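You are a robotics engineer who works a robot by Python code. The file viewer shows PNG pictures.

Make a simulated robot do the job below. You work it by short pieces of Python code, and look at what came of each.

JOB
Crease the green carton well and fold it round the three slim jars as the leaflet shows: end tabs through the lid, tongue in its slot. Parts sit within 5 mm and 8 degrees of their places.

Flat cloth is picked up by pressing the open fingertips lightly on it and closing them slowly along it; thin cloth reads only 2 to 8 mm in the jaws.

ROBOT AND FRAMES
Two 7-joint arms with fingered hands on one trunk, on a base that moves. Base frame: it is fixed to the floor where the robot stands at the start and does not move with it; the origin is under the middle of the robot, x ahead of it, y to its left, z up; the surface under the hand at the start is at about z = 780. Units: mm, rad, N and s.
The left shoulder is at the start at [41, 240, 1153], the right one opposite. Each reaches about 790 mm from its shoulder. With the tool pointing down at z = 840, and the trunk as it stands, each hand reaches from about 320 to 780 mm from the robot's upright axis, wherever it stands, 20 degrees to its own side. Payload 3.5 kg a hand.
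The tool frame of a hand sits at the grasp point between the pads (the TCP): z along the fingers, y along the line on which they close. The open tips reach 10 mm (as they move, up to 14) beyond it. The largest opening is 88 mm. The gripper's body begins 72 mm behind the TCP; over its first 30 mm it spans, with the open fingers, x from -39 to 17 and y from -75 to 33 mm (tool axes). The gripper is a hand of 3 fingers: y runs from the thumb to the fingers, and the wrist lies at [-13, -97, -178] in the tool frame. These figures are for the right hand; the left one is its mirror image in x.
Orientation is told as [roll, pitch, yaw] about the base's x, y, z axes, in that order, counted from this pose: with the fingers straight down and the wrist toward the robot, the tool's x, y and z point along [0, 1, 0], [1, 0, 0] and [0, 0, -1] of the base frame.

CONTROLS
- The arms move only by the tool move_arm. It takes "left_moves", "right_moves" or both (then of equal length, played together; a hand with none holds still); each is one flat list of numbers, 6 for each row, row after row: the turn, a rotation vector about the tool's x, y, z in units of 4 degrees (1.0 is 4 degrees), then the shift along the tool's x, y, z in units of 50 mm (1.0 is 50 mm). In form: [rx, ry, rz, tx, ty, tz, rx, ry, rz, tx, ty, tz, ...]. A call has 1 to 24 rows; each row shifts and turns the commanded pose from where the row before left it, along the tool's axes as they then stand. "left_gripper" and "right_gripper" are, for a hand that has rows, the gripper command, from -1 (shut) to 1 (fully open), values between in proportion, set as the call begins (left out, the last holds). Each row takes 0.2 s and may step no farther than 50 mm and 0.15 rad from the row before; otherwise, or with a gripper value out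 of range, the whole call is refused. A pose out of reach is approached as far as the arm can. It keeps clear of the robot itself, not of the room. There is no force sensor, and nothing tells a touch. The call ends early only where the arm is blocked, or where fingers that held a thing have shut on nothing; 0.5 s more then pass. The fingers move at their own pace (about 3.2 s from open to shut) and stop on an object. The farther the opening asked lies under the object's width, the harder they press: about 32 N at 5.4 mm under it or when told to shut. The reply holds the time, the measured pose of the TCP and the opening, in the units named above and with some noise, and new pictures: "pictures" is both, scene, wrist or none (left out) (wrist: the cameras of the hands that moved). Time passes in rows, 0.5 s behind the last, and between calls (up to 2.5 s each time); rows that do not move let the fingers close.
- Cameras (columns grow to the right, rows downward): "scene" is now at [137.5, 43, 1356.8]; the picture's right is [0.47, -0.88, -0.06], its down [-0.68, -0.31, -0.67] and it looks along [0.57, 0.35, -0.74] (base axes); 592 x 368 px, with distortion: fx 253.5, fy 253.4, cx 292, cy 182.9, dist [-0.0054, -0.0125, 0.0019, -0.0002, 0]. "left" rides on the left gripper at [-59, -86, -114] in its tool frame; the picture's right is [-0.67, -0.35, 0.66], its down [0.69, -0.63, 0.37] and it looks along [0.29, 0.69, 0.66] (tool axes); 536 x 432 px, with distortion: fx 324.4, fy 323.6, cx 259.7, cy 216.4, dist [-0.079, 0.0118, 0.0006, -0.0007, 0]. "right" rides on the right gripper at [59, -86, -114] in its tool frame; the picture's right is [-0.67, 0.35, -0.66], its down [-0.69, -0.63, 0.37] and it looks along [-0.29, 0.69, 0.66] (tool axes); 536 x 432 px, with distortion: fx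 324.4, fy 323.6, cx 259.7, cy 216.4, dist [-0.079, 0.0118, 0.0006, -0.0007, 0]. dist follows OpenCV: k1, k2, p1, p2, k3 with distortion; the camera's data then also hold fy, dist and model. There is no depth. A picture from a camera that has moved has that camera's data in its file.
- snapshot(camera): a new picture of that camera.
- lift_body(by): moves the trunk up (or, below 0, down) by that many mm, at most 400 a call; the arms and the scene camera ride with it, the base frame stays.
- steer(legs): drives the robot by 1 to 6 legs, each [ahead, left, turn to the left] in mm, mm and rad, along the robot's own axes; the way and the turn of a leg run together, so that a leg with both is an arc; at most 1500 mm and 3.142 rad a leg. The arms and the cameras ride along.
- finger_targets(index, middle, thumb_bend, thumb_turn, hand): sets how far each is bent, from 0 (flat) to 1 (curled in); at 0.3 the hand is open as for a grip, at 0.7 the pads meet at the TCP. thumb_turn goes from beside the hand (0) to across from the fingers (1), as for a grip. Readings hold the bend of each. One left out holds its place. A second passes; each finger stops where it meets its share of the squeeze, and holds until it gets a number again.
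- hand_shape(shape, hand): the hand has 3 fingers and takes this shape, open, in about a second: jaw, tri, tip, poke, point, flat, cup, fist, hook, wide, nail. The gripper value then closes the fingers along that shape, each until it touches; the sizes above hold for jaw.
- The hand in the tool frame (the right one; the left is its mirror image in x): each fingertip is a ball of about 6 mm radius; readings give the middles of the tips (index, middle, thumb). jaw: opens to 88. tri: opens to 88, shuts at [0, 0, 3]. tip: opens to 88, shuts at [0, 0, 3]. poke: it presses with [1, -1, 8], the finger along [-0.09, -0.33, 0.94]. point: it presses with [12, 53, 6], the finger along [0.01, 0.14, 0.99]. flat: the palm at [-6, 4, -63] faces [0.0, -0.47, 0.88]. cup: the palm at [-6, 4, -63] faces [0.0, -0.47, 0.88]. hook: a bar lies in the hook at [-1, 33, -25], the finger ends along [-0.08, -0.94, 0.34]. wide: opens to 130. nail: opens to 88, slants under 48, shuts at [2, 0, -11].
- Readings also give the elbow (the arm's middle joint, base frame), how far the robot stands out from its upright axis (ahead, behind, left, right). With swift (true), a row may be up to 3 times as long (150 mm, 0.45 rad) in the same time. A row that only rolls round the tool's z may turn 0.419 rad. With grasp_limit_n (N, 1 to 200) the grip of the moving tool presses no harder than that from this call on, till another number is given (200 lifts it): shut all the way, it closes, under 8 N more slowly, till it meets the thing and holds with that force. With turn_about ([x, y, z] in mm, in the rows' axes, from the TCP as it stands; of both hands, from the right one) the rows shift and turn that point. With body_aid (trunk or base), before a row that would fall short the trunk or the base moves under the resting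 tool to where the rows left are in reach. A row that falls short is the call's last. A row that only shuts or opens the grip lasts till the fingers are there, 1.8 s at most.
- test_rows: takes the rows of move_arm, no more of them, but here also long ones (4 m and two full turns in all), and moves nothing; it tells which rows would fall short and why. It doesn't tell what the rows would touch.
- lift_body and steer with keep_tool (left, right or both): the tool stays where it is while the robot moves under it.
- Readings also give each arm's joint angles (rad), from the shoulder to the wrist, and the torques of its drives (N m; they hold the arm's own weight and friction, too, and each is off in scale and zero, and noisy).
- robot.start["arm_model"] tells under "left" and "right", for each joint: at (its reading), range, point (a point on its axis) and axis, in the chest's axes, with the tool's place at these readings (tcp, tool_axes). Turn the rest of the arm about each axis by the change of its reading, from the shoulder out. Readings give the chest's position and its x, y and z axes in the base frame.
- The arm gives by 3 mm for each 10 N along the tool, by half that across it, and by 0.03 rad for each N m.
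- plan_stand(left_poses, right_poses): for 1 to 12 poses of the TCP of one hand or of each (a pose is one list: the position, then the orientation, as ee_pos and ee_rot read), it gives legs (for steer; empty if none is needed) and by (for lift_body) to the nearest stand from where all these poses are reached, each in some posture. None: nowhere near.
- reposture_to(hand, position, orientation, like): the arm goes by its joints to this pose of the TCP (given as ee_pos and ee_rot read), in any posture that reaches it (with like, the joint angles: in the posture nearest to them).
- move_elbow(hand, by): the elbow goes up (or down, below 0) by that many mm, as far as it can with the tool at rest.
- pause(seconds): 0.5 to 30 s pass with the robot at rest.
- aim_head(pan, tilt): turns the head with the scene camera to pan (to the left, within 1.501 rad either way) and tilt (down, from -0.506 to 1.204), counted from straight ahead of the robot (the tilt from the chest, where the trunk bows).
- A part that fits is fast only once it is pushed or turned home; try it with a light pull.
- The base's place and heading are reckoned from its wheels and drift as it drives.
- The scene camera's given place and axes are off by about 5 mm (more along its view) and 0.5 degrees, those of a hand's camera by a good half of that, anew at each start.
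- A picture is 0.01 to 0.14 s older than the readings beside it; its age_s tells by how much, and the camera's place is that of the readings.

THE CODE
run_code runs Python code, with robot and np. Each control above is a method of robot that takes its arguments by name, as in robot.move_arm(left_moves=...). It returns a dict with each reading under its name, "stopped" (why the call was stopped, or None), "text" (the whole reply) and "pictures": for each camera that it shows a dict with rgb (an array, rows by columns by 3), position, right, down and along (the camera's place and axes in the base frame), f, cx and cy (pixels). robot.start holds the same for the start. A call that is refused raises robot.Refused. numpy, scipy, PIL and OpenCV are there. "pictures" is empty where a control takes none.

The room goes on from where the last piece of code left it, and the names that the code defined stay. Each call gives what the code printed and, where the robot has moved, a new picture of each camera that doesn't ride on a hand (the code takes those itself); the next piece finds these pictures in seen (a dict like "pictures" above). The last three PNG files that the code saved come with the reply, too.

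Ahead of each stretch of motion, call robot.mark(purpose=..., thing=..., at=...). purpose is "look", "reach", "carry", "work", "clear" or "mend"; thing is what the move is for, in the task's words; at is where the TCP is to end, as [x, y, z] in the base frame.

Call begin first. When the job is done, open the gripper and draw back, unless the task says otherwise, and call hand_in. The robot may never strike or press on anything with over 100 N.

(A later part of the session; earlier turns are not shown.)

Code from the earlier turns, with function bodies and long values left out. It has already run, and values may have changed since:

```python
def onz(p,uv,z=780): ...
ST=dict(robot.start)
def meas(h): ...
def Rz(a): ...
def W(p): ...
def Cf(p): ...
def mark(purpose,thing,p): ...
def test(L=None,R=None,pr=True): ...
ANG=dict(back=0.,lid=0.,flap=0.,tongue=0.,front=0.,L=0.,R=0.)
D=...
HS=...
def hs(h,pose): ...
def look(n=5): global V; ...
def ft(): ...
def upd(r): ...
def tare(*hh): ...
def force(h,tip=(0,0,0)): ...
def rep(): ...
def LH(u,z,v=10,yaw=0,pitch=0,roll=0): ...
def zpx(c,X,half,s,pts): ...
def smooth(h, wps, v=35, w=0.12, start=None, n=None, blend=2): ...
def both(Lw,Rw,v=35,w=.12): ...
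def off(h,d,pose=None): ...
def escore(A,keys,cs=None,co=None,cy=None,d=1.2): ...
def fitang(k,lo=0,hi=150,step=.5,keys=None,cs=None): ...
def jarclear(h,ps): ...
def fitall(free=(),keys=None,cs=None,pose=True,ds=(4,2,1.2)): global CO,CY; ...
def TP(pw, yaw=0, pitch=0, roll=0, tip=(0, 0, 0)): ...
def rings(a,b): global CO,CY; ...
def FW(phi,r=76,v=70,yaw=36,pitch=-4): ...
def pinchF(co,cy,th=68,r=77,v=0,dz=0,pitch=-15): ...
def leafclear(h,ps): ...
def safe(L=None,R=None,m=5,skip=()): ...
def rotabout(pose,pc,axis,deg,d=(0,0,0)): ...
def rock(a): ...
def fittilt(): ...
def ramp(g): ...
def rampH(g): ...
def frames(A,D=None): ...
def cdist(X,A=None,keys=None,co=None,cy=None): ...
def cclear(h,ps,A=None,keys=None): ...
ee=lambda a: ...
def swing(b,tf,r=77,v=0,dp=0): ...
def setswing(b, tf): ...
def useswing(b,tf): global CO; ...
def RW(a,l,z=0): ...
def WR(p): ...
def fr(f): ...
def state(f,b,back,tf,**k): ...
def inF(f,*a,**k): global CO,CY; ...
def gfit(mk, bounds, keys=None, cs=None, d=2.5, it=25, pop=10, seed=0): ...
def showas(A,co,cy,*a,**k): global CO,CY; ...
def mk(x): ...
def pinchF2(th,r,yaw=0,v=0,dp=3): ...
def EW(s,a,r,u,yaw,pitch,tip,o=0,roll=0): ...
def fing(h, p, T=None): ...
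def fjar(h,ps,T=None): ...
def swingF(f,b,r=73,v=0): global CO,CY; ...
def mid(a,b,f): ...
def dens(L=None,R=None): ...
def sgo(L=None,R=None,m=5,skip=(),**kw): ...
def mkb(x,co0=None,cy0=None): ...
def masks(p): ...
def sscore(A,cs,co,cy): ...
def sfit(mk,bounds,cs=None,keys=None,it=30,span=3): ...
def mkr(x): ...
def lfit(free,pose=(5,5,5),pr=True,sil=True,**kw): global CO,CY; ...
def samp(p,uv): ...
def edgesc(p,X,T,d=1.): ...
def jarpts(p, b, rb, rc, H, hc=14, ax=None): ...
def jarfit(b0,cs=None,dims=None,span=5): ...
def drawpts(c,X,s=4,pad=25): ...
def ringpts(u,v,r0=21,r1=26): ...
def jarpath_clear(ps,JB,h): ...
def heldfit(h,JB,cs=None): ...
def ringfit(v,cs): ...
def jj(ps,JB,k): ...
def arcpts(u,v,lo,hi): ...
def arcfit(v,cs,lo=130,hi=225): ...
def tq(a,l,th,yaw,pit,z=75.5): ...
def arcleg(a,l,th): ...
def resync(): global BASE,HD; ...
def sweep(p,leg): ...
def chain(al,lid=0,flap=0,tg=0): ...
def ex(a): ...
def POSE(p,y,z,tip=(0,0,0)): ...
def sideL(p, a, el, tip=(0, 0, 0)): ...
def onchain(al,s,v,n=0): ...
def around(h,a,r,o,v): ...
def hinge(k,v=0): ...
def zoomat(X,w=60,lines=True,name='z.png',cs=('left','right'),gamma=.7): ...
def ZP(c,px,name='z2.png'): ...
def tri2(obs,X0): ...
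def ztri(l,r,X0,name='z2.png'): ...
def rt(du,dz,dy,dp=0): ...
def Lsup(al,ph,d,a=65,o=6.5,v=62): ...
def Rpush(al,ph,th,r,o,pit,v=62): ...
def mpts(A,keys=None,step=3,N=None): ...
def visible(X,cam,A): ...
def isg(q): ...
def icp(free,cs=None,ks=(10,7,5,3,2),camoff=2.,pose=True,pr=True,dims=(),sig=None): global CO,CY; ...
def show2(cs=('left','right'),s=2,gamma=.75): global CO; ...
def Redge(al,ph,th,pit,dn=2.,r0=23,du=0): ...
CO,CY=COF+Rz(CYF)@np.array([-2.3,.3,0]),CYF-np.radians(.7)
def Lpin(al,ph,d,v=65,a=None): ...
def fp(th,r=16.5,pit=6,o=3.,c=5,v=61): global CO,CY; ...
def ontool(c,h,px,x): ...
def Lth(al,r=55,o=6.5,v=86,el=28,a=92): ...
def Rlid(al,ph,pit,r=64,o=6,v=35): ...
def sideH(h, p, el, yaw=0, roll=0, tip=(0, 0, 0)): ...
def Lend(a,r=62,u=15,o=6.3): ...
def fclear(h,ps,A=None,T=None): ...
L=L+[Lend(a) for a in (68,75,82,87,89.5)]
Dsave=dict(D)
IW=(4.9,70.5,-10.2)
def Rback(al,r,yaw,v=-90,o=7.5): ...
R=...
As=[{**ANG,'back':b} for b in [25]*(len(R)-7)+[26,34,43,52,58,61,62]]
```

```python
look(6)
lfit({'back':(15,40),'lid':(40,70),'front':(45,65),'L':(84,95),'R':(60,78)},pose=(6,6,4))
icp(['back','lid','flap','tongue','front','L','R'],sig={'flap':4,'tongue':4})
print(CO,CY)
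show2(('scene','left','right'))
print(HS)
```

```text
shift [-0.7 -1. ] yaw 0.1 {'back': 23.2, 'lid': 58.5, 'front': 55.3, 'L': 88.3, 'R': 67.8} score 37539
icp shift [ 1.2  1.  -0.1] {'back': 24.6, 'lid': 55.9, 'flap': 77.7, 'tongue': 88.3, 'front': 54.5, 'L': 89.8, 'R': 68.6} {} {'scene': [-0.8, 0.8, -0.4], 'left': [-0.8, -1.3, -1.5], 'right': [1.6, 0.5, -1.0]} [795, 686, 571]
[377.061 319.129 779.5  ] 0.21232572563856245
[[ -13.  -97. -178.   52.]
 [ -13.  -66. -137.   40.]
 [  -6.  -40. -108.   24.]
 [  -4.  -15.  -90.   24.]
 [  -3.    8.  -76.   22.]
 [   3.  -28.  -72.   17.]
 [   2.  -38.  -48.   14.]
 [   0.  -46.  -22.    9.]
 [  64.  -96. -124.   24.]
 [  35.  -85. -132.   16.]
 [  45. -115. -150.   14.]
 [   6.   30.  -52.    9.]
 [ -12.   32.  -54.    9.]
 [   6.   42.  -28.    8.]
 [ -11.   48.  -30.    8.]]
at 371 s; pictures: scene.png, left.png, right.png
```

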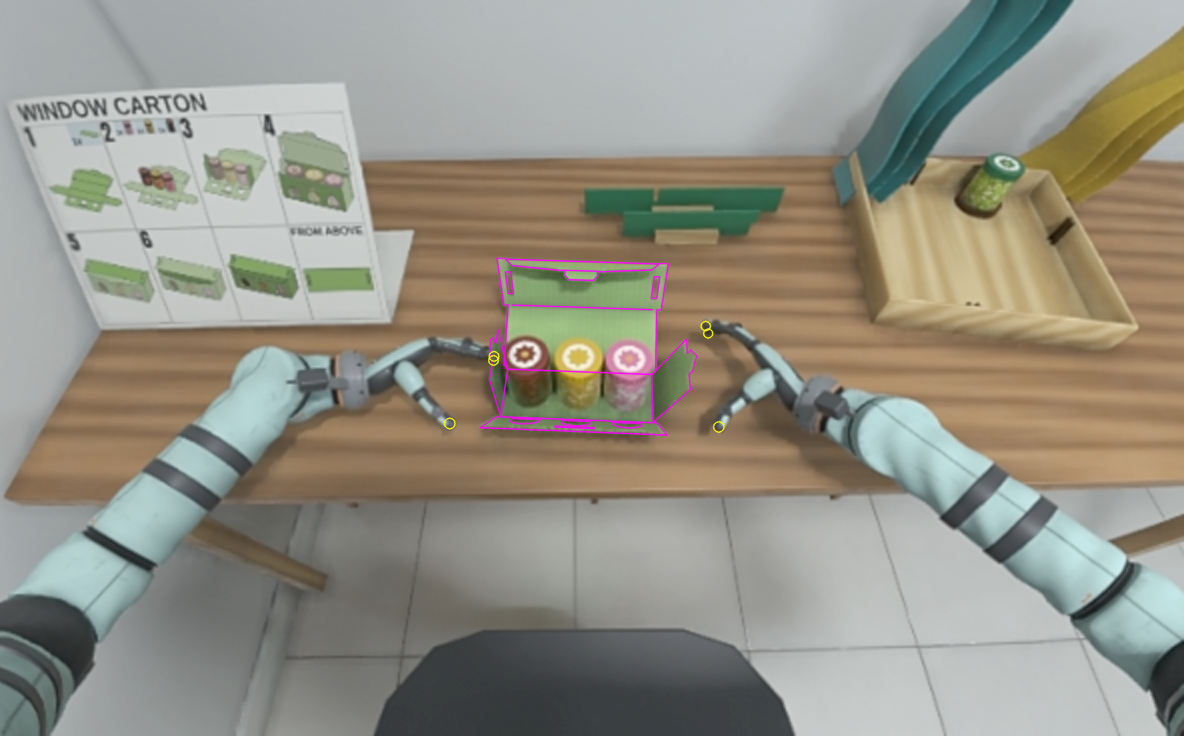

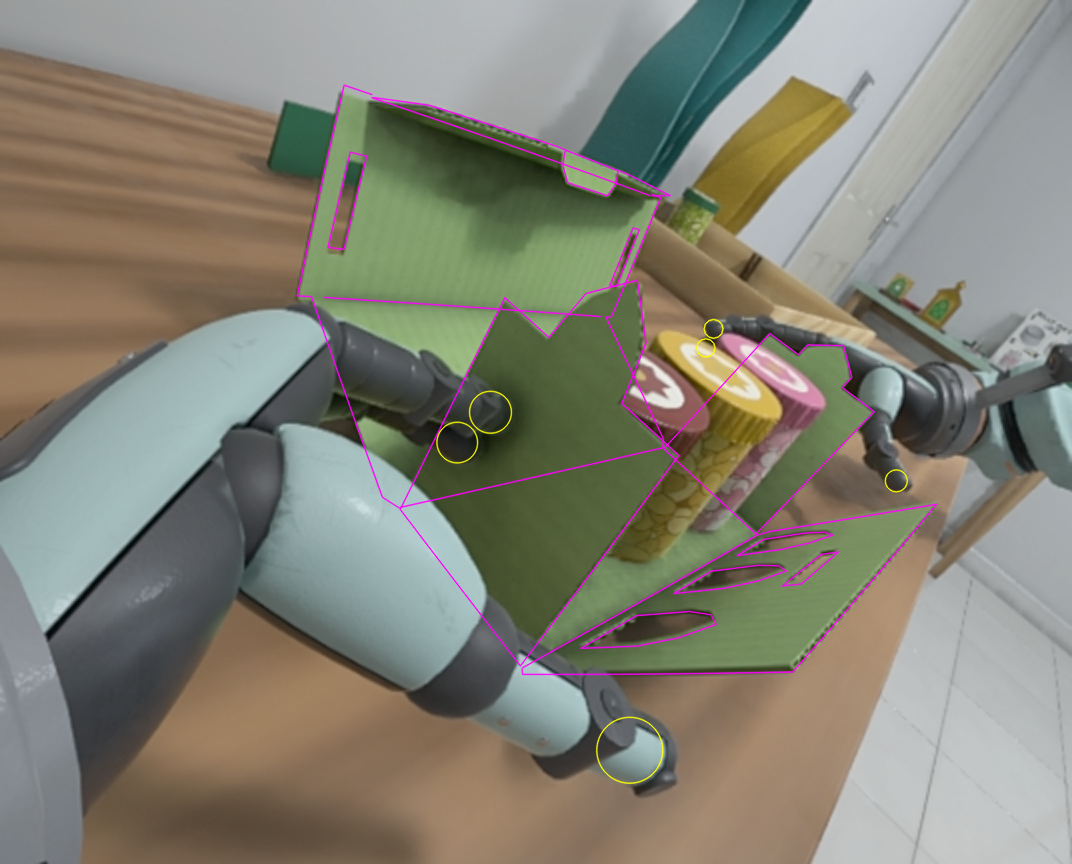

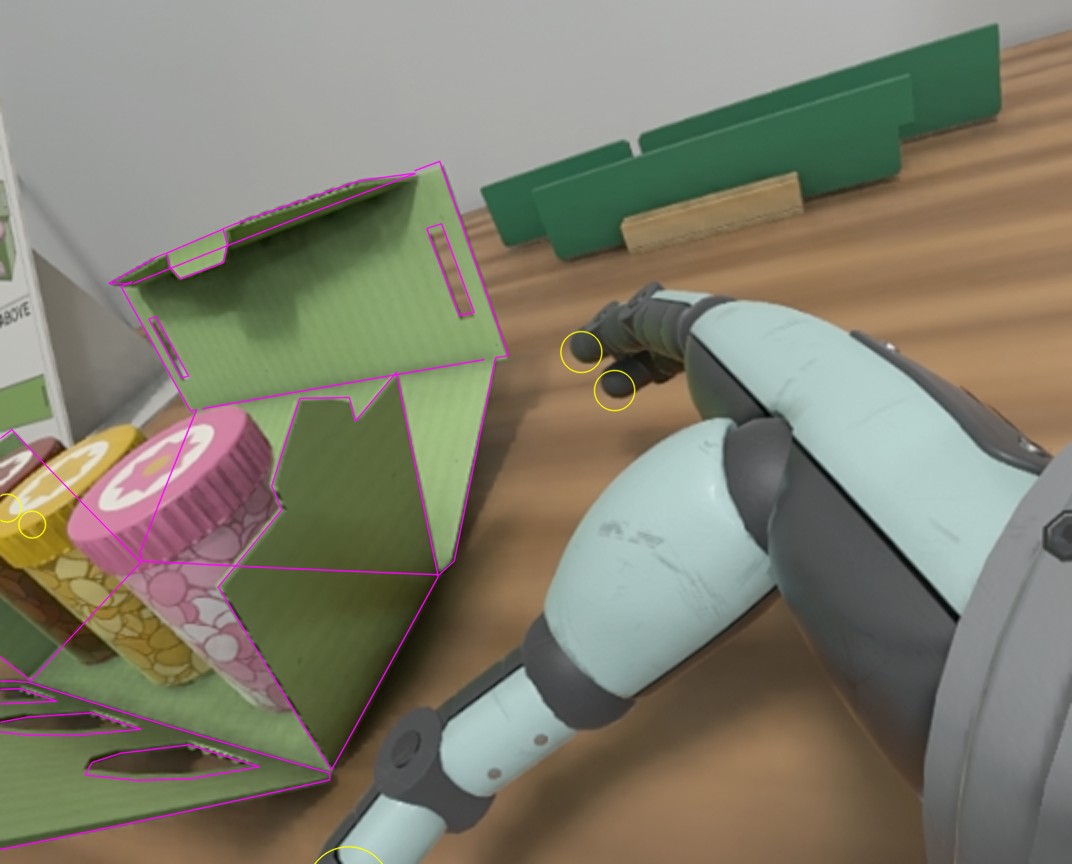

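```python
for px in [(880,316),(1125,355),(850,200)]:
    print(Cf(onz(V['scene'],np.array(px)/2,779.5)).round())
for px in [(884,290),(853,155)]:
    print(Cf(onz(V['scene'],np.array(px)/2,779.5+55)).round())
ft()
def Rback(al,r,yaw,v=-93,o=7.5,roll=0,el=22): return sideH('right',onchain(al,r,v,-o),el,yaw,roll,tip=IW)
wps=[Rback(24.6,83,12,-122,12,-10,20),Rback(24.6,83,14,-93,12,-10,20),Rback(35,76,16,-93,7.5,-7,20),Rback(46,64,17,-93,7.5,-3,21),Rback(56,52,16,-93,7.5,0),Rback(62,42,14,-93,7.5,0),sideH('right',[-4,-84,27],22,0)]
ps=smooth('right',wps,v=14,w=.08)
print(len(ps))
def simback(ps,a0=24.6):
    As=[];a=a0
    for p in ps:
        s=fing('right',p);s[:,3]-=1
        while (cdist(s[:,:3],{**ANG,'back':a},['back'])['back']-s[:,3]).min()<.7 and a<95: a+=.5
        As.append({**ANG,'back':a})
    return As
fine=smooth('right',wps,v=3,w=.02);As=simback(fine)
for i in range(0,len(fine),5):
    p=fine[i];T=Cf(p[0]+np.array(ST['right_fingertips'])@p[1].T)
    print(i,As[i]['back'],T.round().tolist(),fclear('right',[p],As[i]),Cf(hs('right',p)[0]).round())
print(safe(None,ps,0));test(None,ps)
```

```text
[[ 149. -430.    0.]]
[[  97. -764.   -0.]]
[[ 407. -450.    0.]]
[[ 149. -409.   55.]]
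[[ 454. -443.   55.]]
left jaw [0.31, 0.3, 0.35, 0.97] [[-5.3, 48.6, 3.5], [9.1, 50.5, 3.9], [0.3, -49.4, 1.0]] -> carton [[13.6, 103.2, 61.9], [16.8, 106.4, 48.0], [-76.9, 141.1, 57.5]]
right wide [0.11, 0.16, 0.0, 1.0] [[4.9, 70.5, -10.2], [-10.7, 69.8, -10.4], [-1.5, -70.1, -11.9]] -> carton [[75.2, -159.4, 57.5], [74.5, -165.4, 43.1], [-65.4, -162.9, 52.5]]
15
0 24.6 [[75.0, -157.0, 57.0], [75.0, -163.0, 43.0], [-65.0, -161.0, 53.0]] {} [ -92. -319.  104.]
5 24.6 [[88.0, -147.0, 48.0], [86.0, -153.0, 34.0], [-53.0, -157.0, 50.0]] {} [ -70. -316.  102.]
10 24.6 [[100.0, -137.0, 38.0], [98.0, -143.0, 24.0], [-40.0, -153.0, 47.0]] {} [ -48. -313.   98.]
15 24.6 [[111.0, -127.0, 29.0], [109.0, -133.0, 15.0], [-27.0, -148.0, 44.0]] {'back': (19, 0, 0), 'lid': (15, 0, 0)} [ -26. -309.   95.]
20 24.6 [[116.0, -113.0, 25.0], [114.0, -119.0, 10.0], [-21.0, -139.0, 42.0]] {'back': (10, 0, 0), 'lid': (8, 0, 0), 'R': (18, 0, 10)} [ -14. -300.   93.]
25 24.6 [[116.0, -97.0, 25.0], [114.0, -103.0, 10.0], [-20.0, -125.0, 42.0]] {'back': (0, 0, 1), 'lid': (4, 0, 1), 'R': (5, 0, 10)} [ -10. -286.   93.]
30 35.6 [[107.0, -93.0, 34.0], [106.0, -99.0, 19.0], [-29.0, -127.0, 47.0]] {'back': (0, 0, 1), 'lid': (9, 0, 1), 'R': (5, 0, 10)} [ -14. -288.   96.]
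35 46.1 [[93.0, -93.0, 40.0], [93.0, -99.0, 26.0], [-42.0, -133.0, 46.0]] {'back': (0, 0, 1), 'lid': (15, 0, 1), 'R': (12, 0, 10)} [ -23. -293.   96.]
40 57.1 [[78.0, -93.0, 41.0], [79.0, -99.0, 26.0], [-56.0, -135.0, 39.0]] {'back': (0, 0, 1), 'R': (18, 0, 3)} [ -37. -295.   90.]
45 68.6 [[65.0, -93.0, 36.0], [66.0, -99.0, 22.0], [-70.0, -132.0, 31.0]] {'back': (0, 0, 1), 'R': (7, 0, 3)} [ -56. -292.   83.]
50 71.6 [[64.0, -93.0, 35.0], [64.0, -99.0, 20.0], [-74.0, -120.0, 30.0]] {'back': (0, 0, 1), 'front': (17, 0, 10), 'R': (4, 0, 3)} [ -74. -281.   81.]
55 71.6 [[66.0, -92.0, 35.0], [65.0, -98.0, 21.0], [-74.0, -106.0, 30.0]] {'back': (0, 0, 1), 'front': (6, 0, 11), 'R': (0, 0, 3)} [ -90. -266.   81.]
{'rpink': 21, 'rtable': 25}
every row is in reach
right fingertips at the last pose, as now bent (base frame): [[461.0, 241.0, 816.0], [463.0, 237.0, 801.0], [324.0, 209.0, 811.0]]
at 373 s; pictures: scene
```

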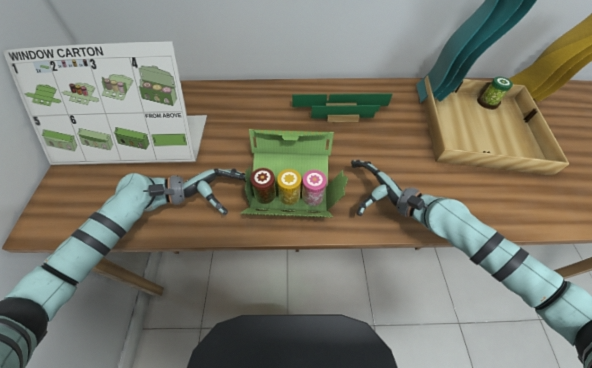

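```python
wps=[Rback(24.6,82,12,-118,9.5,-16,14),Rback(24.6,82,14,-96,9.5,-16,14),Rback(34,76,16,-93,8,-11,17),Rback(45,65,17,-93,8.5,-5,20),Rback(54,53,16,-93,9,0),Rback(59,44,12,-93,9,0),sideH('right',[-3,-85,26],22,0)]
ps=smooth('right',wps,v=13,w=.07)
fine=smooth('right',wps,v=3,w=.02);As=simback(fine)
for i in list(range(0,len(fine),5))+[len(fine)-1]:
    p=fine[i];T=Cf(p[0]+np.array(ST['right_fingertips'])@p[1].T)
    print(i,As[i]['back'],T.round().tolist(),fclear('right',[p],As[i]),cclear('right',[p],As[i],['R']))
print(len(ps),safe(None,ps,0));test(None,ps)
```

```text
0 24.6 [[75.0, -157.0, 57.0], [75.0, -163.0, 43.0], [-65.0, -161.0, 53.0]] {} {}
5 24.6 [[87.0, -146.0, 48.0], [86.0, -151.0, 34.0], [-53.0, -155.0, 55.0]] {} {}
10 24.6 [[99.0, -134.0, 39.0], [96.0, -140.0, 25.0], [-40.0, -149.0, 57.0]] {} {}
15 24.6 [[110.0, -123.0, 30.0], [106.0, -128.0, 16.0], [-27.0, -143.0, 58.0]] {'back': (15, 0, 0), 'lid': (12, 0, 0), 'R': (16, 0, 10)} {'R': (20, 0, 7)}
20 24.6 [[114.0, -108.0, 26.0], [110.0, -113.0, 12.0], [-20.0, -133.0, 59.0]] {'back': (5, 0, 0), 'lid': (5, 0, 0), 'R': (6, 0, 10)} {'R': (10, 0, 7)}
25 29.1 [[112.0, -95.0, 29.0], [109.0, -100.0, 14.0], [-23.0, -124.0, 58.0]] {'back': (0, 0, 1), 'lid': (6, 0, 1), 'R': (-2, 0, 10)} {'R': (1, 0, 7)}
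30 39.6 [[102.0, -93.0, 37.0], [100.0, -98.0, 23.0], [-33.0, -128.0, 56.0]] {'back': (0, 0, 1), 'lid': (10, 0, 1), 'R': (2, 0, 10)} {'R': (3, 0, 7)}
35 48.1 [[90.0, -93.0, 40.0], [89.0, -99.0, 26.0], [-45.0, -133.0, 48.0]] {'back': (0, 0, 1), 'lid': (18, 0, 1), 'R': (12, 0, 10)} {'R': (9, 0, 7)}
40 57.1 [[77.0, -93.0, 39.0], [78.0, -99.0, 25.0], [-57.0, -135.0, 36.0]] {'back': (0, 0, 1), 'R': (17, 0, 3)} {'R': (11, 0, 13)}
45 67.1 [[66.0, -93.0, 34.0], [67.0, -99.0, 20.0], [-71.0, -126.0, 29.0]] {'back': (0, 0, 1), 'R': (7, 0, 3)} {'R': (-1, 0, 13)}
50 67.6 [[67.0, -93.0, 34.0], [67.0, -99.0, 20.0], [-72.0, -112.0, 29.0]] {'back': (0, 0, 1), 'front': (10, 0, 10), 'R': (3, 0, 3)} {'R': (-2, 0, 13)}
55 69.1 [[68.0, -93.0, 34.0], [67.0, -99.0, 20.0], [-73.0, -98.0, 29.0]] {'back': (0, 0, 1), 'front': (0, 0, 11), 'R': (0, 0, 3)} {'R': (-3, 0, 13)}
56 69.1 [[68.0, -93.0, 34.0], [67.0, -99.0, 20.0], [-73.0, -97.0, 29.0]] {'back': (0, 0, 1), 'front': (-1, 0, 11), 'R': (-1, 0, 3)} {'R': (-3, 0, 13)}
16 {'rpink': 22, 'rtable': 25}
every row is in reach
right fingertips at the last pose, as now bent (base frame): [[463.0, 240.0, 814.0], [464.0, 236.0, 800.0], [325.0, 208.0, 810.0]]
at 375 s; pictures: scene
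```

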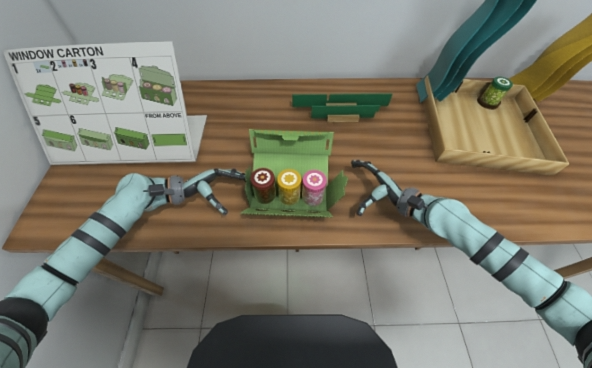

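```python
wps=[Rback(24.6,82,17,-118,9.5,-14,14),Rback(24.6,82,20,-96,9.5,-14,14),Rback(34,76,19,-93,8,-10,17),Rback(45,65,18,-93,8.5,-5,20),Rback(54,53,16,-93,9,0),Rback(59,44,12,-93,9,1),sideH('right',[-5,-86,24.5],22,0,2)]
ps=smooth('right',wps,v=13,w=.07)
fine=smooth('right',wps,v=3,w=.02);As=simback(fine)
print(fclear('right',fine,As),As[-1]['back'])
mark('work','back wall of the green carton',ps[-1][0]);tare()
sgo(None,ps)
ANG['back']=As[-1]['back']
look();lfit({'back':(20,80),'lid':(40,75),'front':(45,70),'R':(60,85)},pose=(5,5,3))
icp(['back','lid','flap','tongue','front','L','R'],sig={'flap':4,'tongue':4});rep();show2(('scene','left','right'))
```

```text
{'lid': (3, 23, 1), 'back': (0, 53, 1), 'R': (-1, 52, 3), 'front': (2, 53, 11)} 72.1
near {'rpink': 22, 'rtable': 21}
shift [-1.2 -0.1] yaw 0.1 {'back': 61.1, 'lid': 58.1, 'front': 55.6, 'R': 68.6} score 35207
icp shift [ 1.7  0.5 -0.3] {'back': 61.0, 'lid': 58.0, 'flap': 76.0, 'tongue': 87.0, 'front': 54.6, 'L': 90.0, 'R': 68.6} {} {'scene': [-0.8, 0.6, -0.1], 'left': [-1.4, -1.6, -1.6], 'right': [2.2, 1.0, -0.0]} [714, 725, 502]
left jaw [0.31, 0.3, 0.35, 0.97] [[-5.3, 48.6, 3.5], [9.1, 50.5, 3.9], [0.3, -49.4, 1.0]] -> carton [[13.0, 103.1, 62.1], [16.2, 106.3, 48.2], [-77.6, 140.7, 57.7]]
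right wide [0.13, 0.15, 0.0, 1.0] [[4.5, 70.0, -13.2], [-10.0, 71.4, -11.3], [-0.1, -71.8, -13.1]] -> carton [[64.6, -96.7, 34.8], [66.4, -100.3, 20.6], [-77.0, -99.8, 25.9]]
F on L [-0.  -0.3 -0.1] on R [-3.5 -4.2  0.7]
at 379 s; pictures: scene, scene.png, left.png, right.png
```

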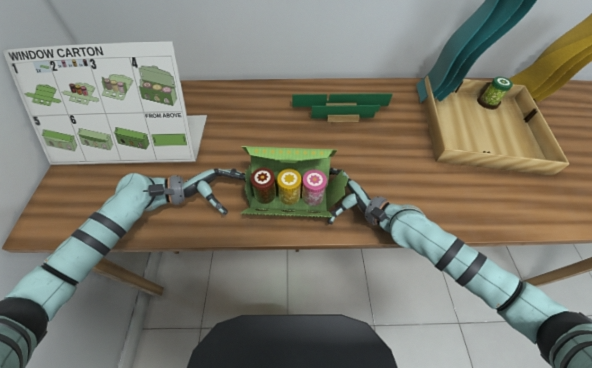

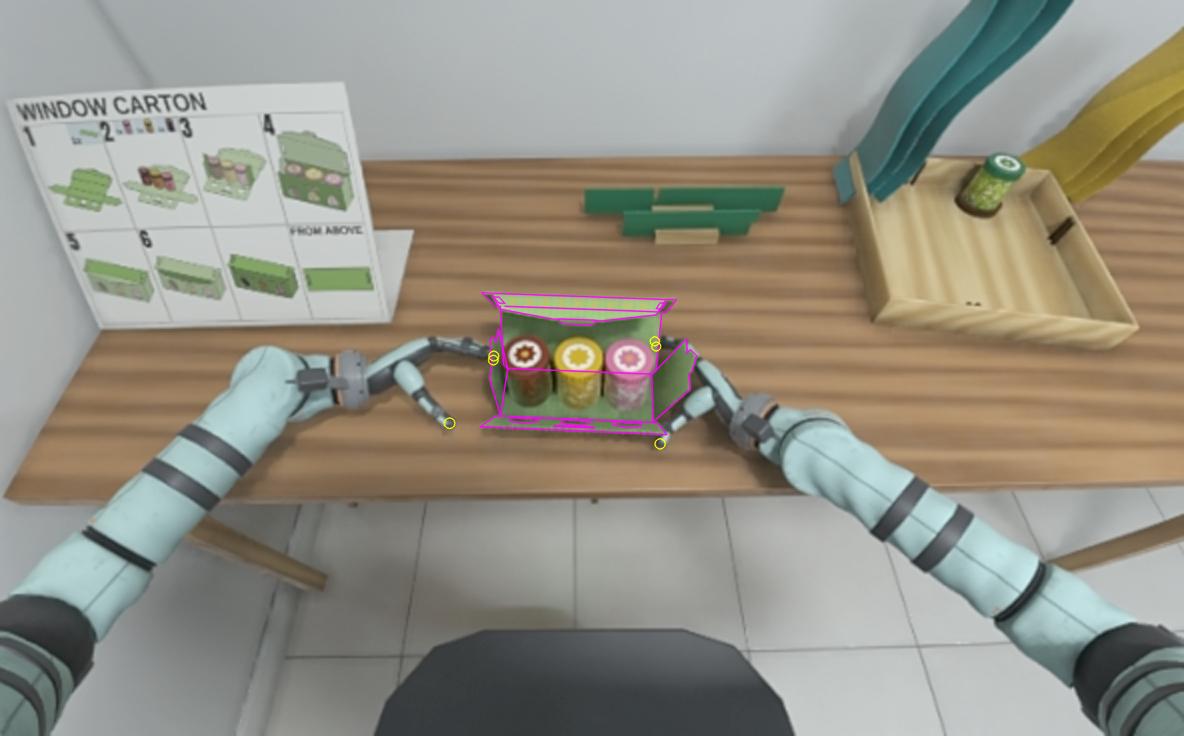

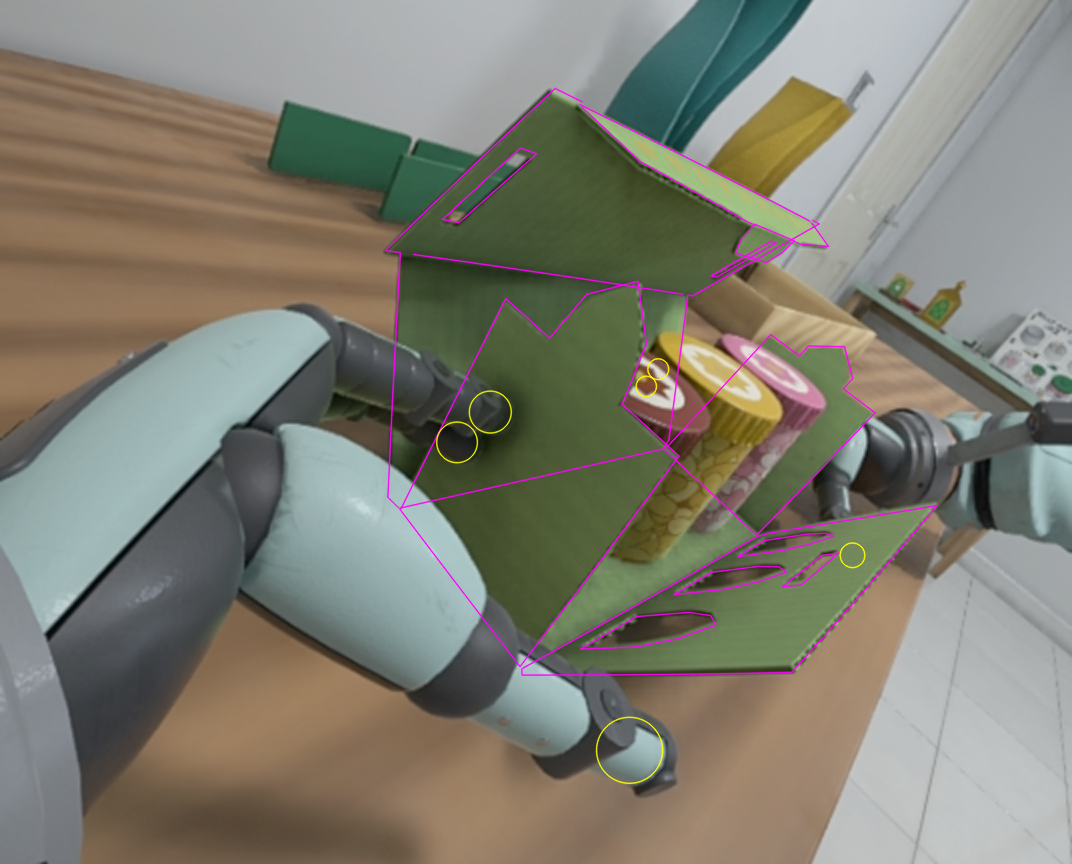

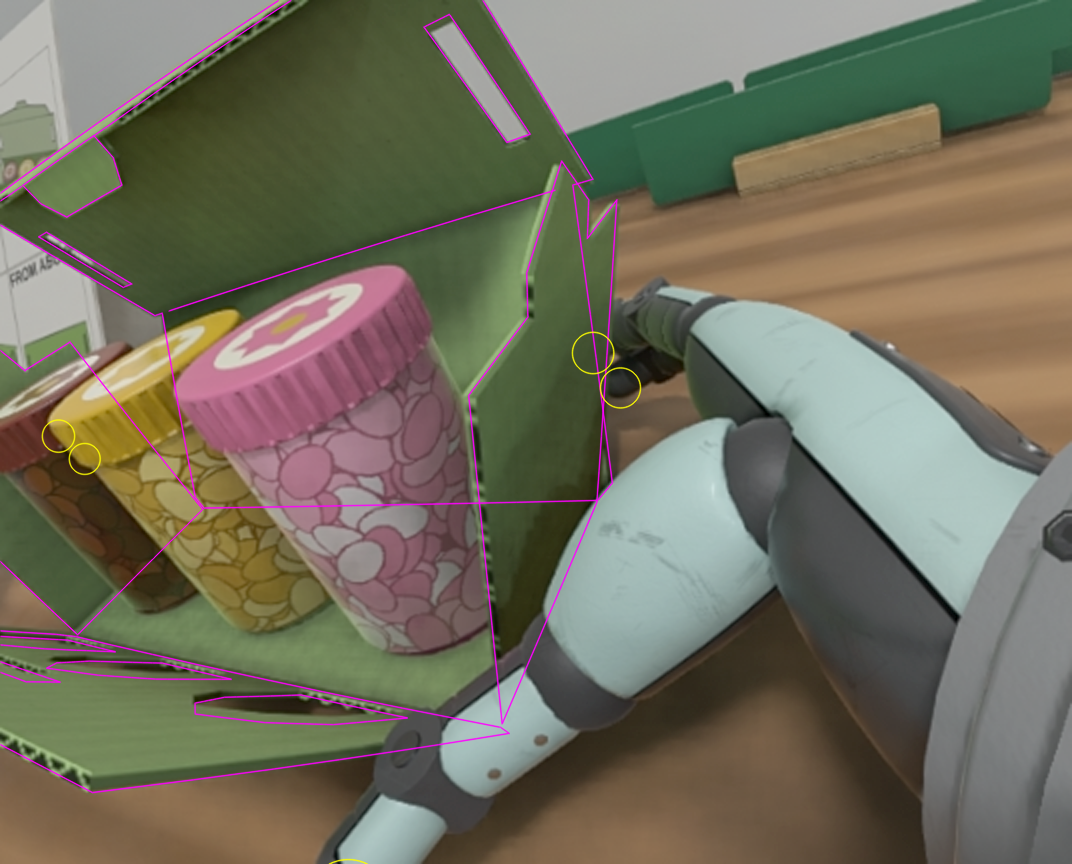

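```python
p=sideH('right',[0,-89,26],22,0,0)
mark('work','front and back walls of the green carton',p[0])
sgo(None,smooth('right',[p],n=6),gr=0.32,grasp_limit_n=10)
print(ST['right_gripper'] if 'right_gripper' in ST else [k for k in ST])
ANG.update(back=78,front=76)
look();lfit({'back':(60,92),'lid':(45,70),'front':(55,92),'R':(60,85)},pose=(5,5,3))
icp(['back','lid','flap','tongue','front','L','R'],sig={'flap':4,'tongue':4});rep();show2(('left','right'))
```

```text
near {'rpink': 22, 'rtable': 22}
['stopped', 'text', 'time_s', 'left_ee_pos', 'left_ee_rot', 'left_opening', 'left_shape', 'left_bend', 'left_fingertips', 'left_joint angles', 'left_joint torques', 'left_elbow', 'right_ee_pos', 'right_ee_rot', 'right_opening', 'right_shape', 'right_bend', 'right_fingertips', 'right_joint angles', 'right_joint torques', 'right_elbow', 'trunk travel left (down, up)', 'robot x, y, heading', 'stands out', 'chest position', 'chest axes', 'head pan, tilt', 'pictures', 'arm_model', "left joints allow a turn about the tool's z of", "right joints allow a turn about the tool's z of"]
shift [-1.2 -0.6] yaw 0.1 {'back': 71.5, 'lid': 59.8, 'front': 83.8, 'R': 68.2} score 31122
icp shift [0.5 1.9 0.3] {'back': 71.2, 'lid': 58.2, 'flap': 78.2, 'tongue': 86.8, 'front': 82.4, 'L': 90.2, 'R': 68.3} {} {'scene': [0.6, -0.2, 1.0], 'left': [-1.8, -0.4, -1.3], 'right': [1.3, 0.7, -0.0]} [640, 697, 440]
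left jaw [0.31, 0.3, 0.35, 0.97] [[-5.3, 48.6, 3.5], [9.1, 50.5, 3.9], [0.3, -49.4, 1.0]] -> carton [[14.0, 101.7, 61.9], [17.2, 104.8, 48.0], [-76.4, 139.8, 57.5]]
right wide [0.24, 0.33, 0.17, 1.0] [[4.6, 59.7, -6.2], [-10.3, 46.7, 3.6], [0.3, -48.1, -0.2]] -> carton [[59.0, -94.3, 32.5], [46.0, -90.8, 15.0], [-48.8, -89.7, 26.4]]
F on L [-0.  -0.7 -0.2] on R [-1.  -3.4  0.7]
at 381 s; pictures: scene, left.png, right.png
```

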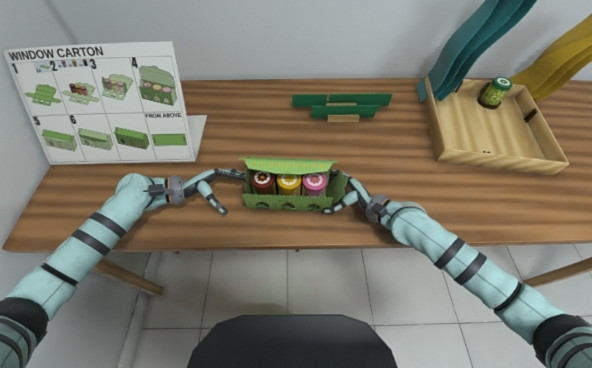

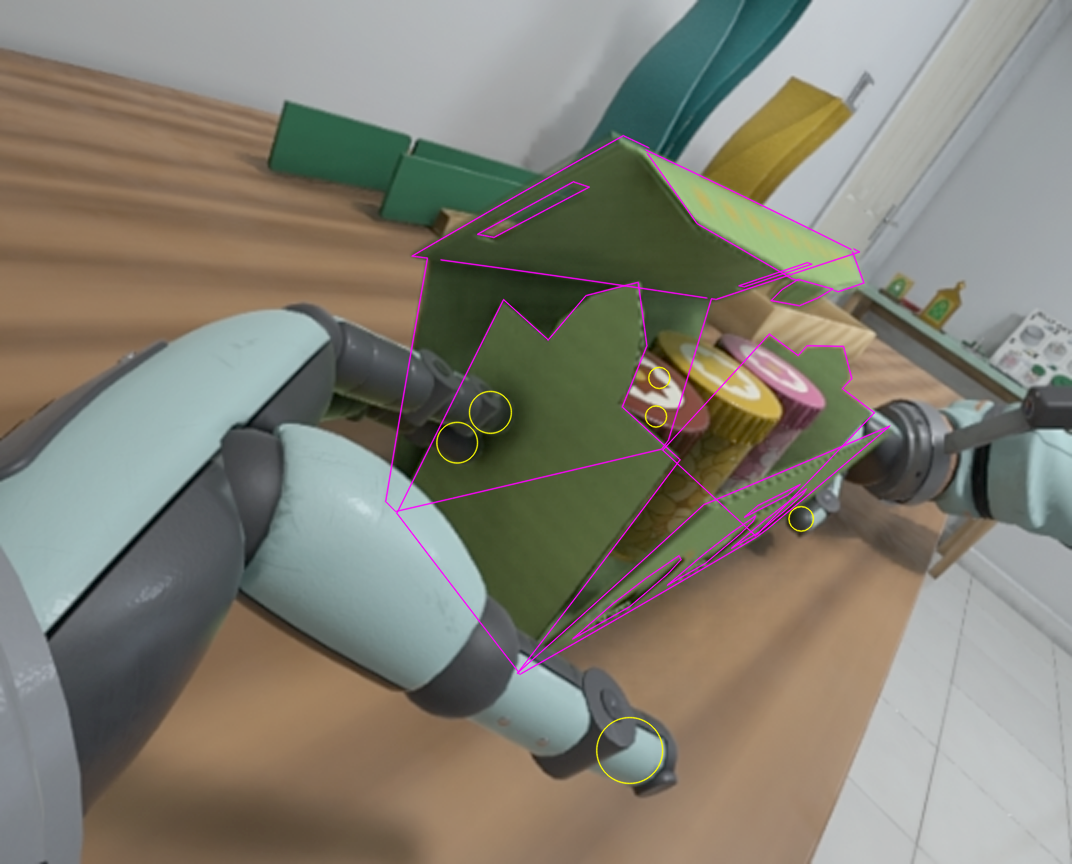

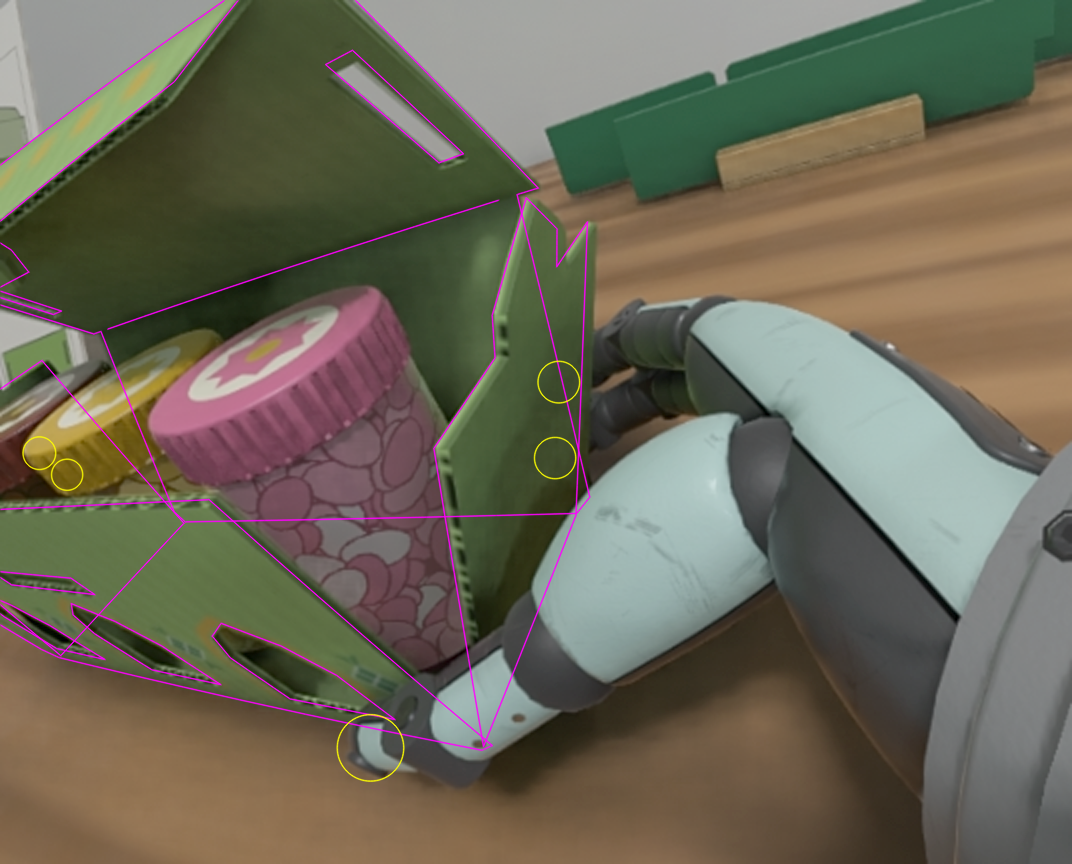

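```python
print(ST['text'])
zoomat(W([40,-115,45]),130,False,'z.png',cs=('scene','right'))
zoomat(W([40,-115,45]),130,True,'z2.png',cs=('scene','right'))
print(fclear('right',[meas('right')]))
print(Cf(fing('right',meas('right'))[:,:3]).round())
```

```text
time_s: 380.5
left_ee_pos: [321.0, 434.9, 837.5]
left_ee_rot: [-1.256, 0.002, -0.142]
left_opening: 81.6
left_shape: jaw
left_bend: [0.31, 0.3, 0.35, 0.97]
left_fingertips: [[-5.3, 48.6, 3.5], [9.1, 50.5, 3.9], [0.3, -49.4, 1.0]]
left_joint angles: [0.368, 0.73, -0.428, 1.55, 2.361, -1.042, 0.175]
left_joint torques: [8.65, 6.92, 3.57, 3.24, 0.51, 0.23, -0.06]
left_elbow: [-34.2, 640.4, 929.3]
right_ee_pos: [395.1, 232.8, 805.5]
right_ee_rot: [1.185, 0.002, 0.209]
right_opening: 101.5
right_shape: wide
right_bend: [0.24, 0.33, 0.17, 1.0]
right_fingertips: [[4.6, 59.7, -6.2], [-10.3, 46.7, 3.6], [0.3, -48.1, -0.2]]
right_joint angles: [0.298, 0.698, -0.635, 1.766, 1.306, -0.276, 0.785]
right_joint torques: [4.85, 5.36, 4.07, 4.37, 0.16, 0.2, -0.06]
right_elbow: [155.4, -174.0, 915.4]
right joints allow a turn about the tool's z of: [2.443, 0.0]
trunk travel left (down, up): [-231.0, 224.0]
robot x, y, heading: [-75.8, 194.2, 0.259]
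stands out: [532.0, 251.0, 500.0, 493.0]
chest position: [-62.8, 196.7, 1154.4]
chest axes: [[0.9581, 0.2525, -0.1352], [-0.2549, 0.967, -0.0003], [0.1307, 0.0347, 0.9908]]
head pan, tilt: [0.0, 0.85]
{'base': (10, 0, 5), 'back': (-5, 0, 6), 'front': (-4, 0, 11), 'R': (-3, 0, 12)}
[[  59.  -94.   32.]
 [  51. -105.   37.]
 [  44. -115.   41.]
 [  36. -125.   46.]
 [  29. -135.   50.]
 [  46.  -91.   15.]
 [  41. -103.   20.]
 [  37. -116.   25.]
 [  32. -129.   29.]
 [  28. -141.   34.]
 [ -49.  -90.   26.]
 [ -45. -103.   32.]
 [ -41. -116.   38.]
 [ -37. -129.   44.]
 [ -33. -142.   50.]]
at 381 s; pictures: z.png, z2.png
```

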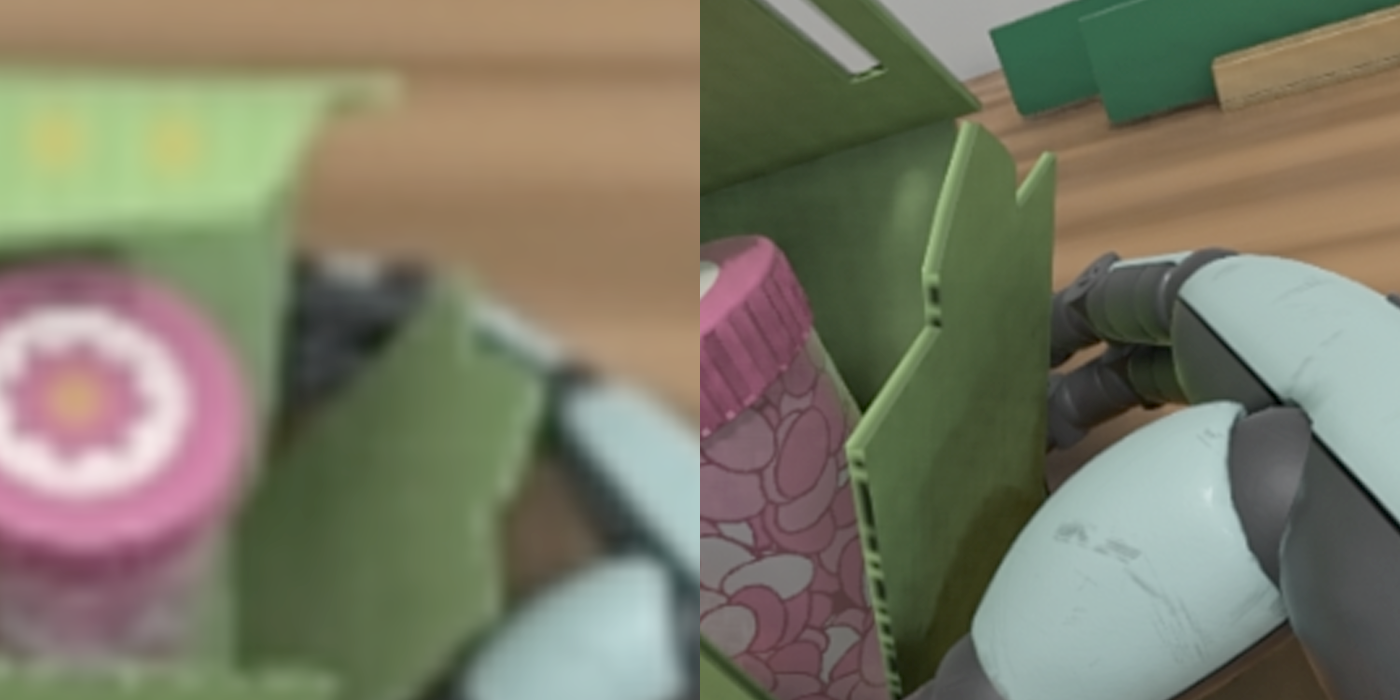

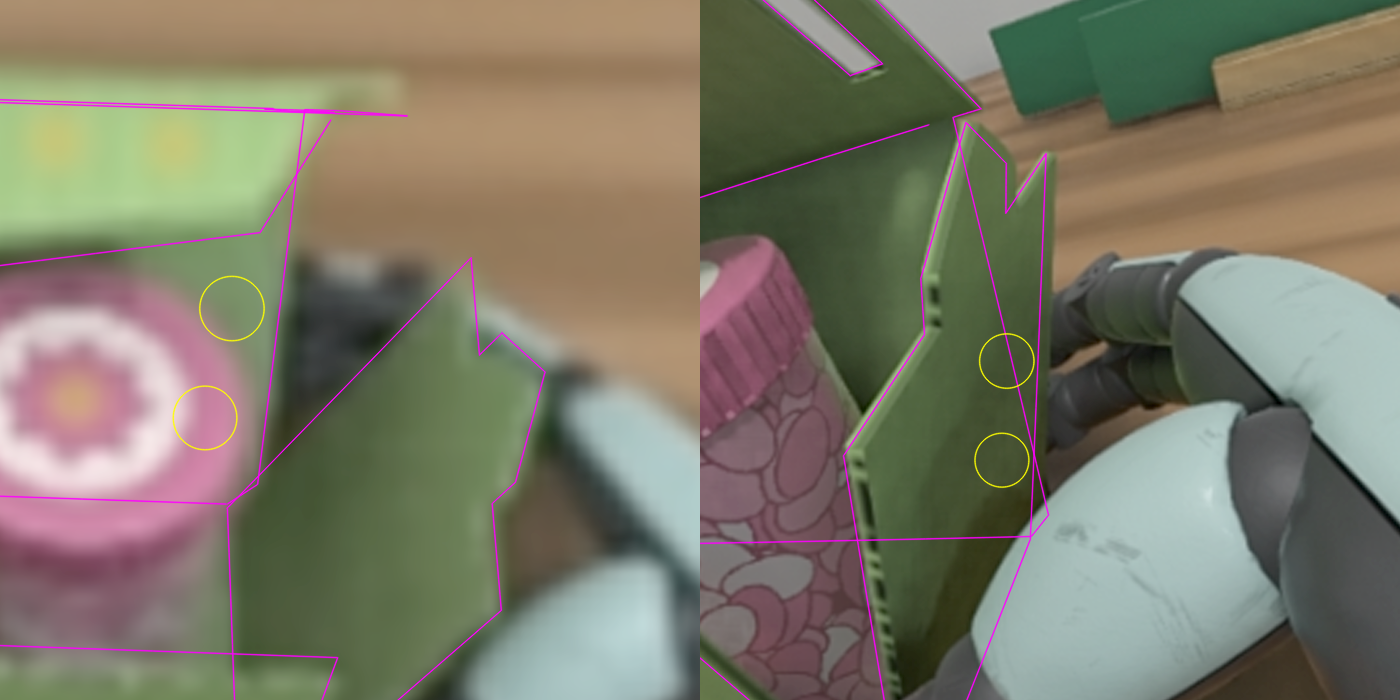

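```python
upd(robot.pause(seconds=0.5));ft();print(ST['right_opening'],ST['time_s'])
look(8);icp(['back','lid','flap','tongue','front','L','R'],sig={'flap':4,'tongue':4})
zoomat(W([15,96,110]),110,False,'z.png',cs=('scene','left'))
zoomat(W([15,96,110]),110,True,'z2.png',cs=('scene','left'))
```

```text
left jaw [0.31, 0.3, 0.35, 0.97] [[-5.3, 48.6, 3.5], [9.1, 50.5, 3.9], [0.3, -49.4, 1.0]] -> carton [[14.2, 101.6, 61.9], [17.4, 104.8, 48.0], [-76.2, 139.8, 57.5]]
right wide [0.29, 0.39, 0.32, 0.97] [[5.0, 52.7, 1.0], [-8.7, 39.7, 2.5], [-0.3, -47.9, 2.1]] -> carton [[51.9, -87.6, 30.1], [38.9, -91.3, 16.8], [-48.7, -88.0, 24.7]]
81.8 383.2
icp shift [2.1 2.7 1.5] {'back': 71.0, 'lid': 60.8, 'flap': 76.5, 'tongue': 86.6, 'front': 79.8, 'L': 93.7, 'R': 67.7} {} {'scene': [0.0, -0.2, 0.0], 'left': [0.7, -0.2, -2.0], 'right': [-0.7, 0.4, -0.3]} [449, 387, 225]
at 384 s; pictures: scene, z.png, z2.png
```

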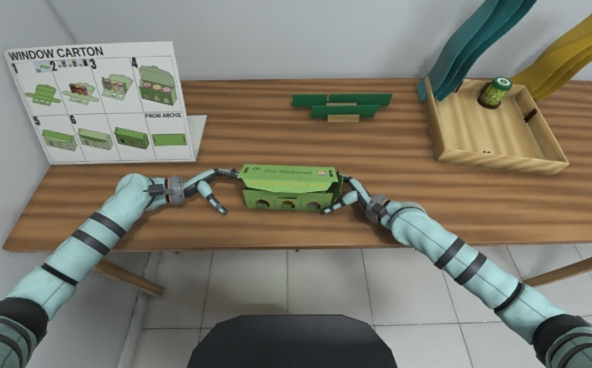

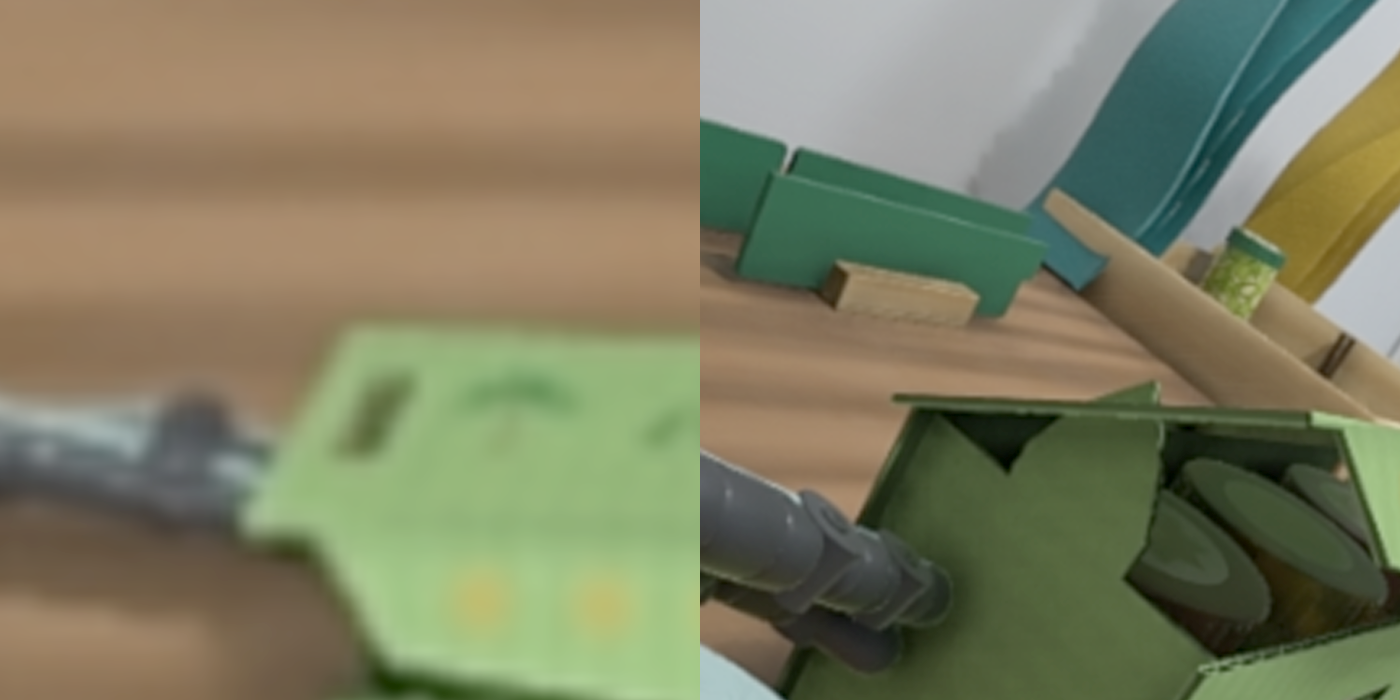

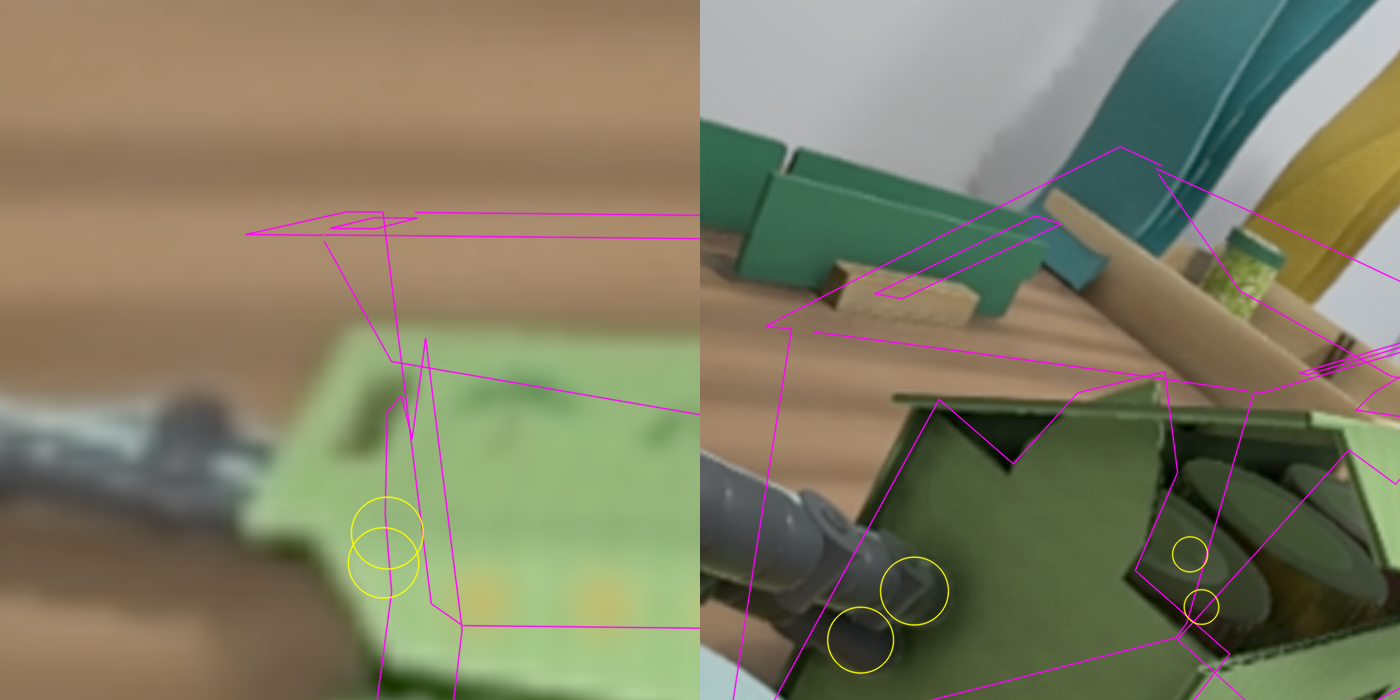

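```python
CO=CO-Rz(CY)@np.array([2.1,2.7,0]);CY-=np.radians(1.5)
ANG.update(back=88,lid=60,front=82,L=90,R=68.5,flap=77,tongue=88)
look(6);lfit({'back':(80,93),'lid':(52,70),'front':(72,93),'flap':(68,85)},pose=(5,5,3))
icp(['back','lid','flap','tongue','front','L','R'],sig={'flap':4,'tongue':4});ft();show2(('left','right'))
```

```text
shift [1.  2.3] yaw 1.5 {'back': 90.8, 'lid': 59.8, 'front': 89.4, 'flap': 74.1} score 32681
icp shift [-2.2 -3.1 -1.9] {'back': 89.5, 'lid': 60.7, 'flap': 76.6, 'tongue': 87.7, 'front': 89.9, 'L': 88.7, 'R': 74.5} {} {'scene': [-0.6, 0.6, -0.2], 'left': [-1.1, -0.0, -0.2], 'right': [1.7, -0.6, 0.6]} [693, 630, 406]
left jaw [0.31, 0.3, 0.35, 0.97] [[-5.3, 48.6, 3.5], [9.1, 50.5, 3.9], [0.3, -49.4, 1.0]] -> carton [[14.6, 102.6, 61.9], [17.7, 105.8, 48.0], [-76.0, 140.2, 57.5]]
right wide [0.29, 0.39, 0.32, 0.97] [[5.0, 52.7, 1.0], [-8.7, 39.7, 2.5], [-0.3, -47.9, 2.1]] -> carton [[53.5, -86.4, 30.1], [40.5, -90.2, 16.8], [-47.1, -87.4, 24.7]]
at 386 s; pictures: left.png, right.png
```

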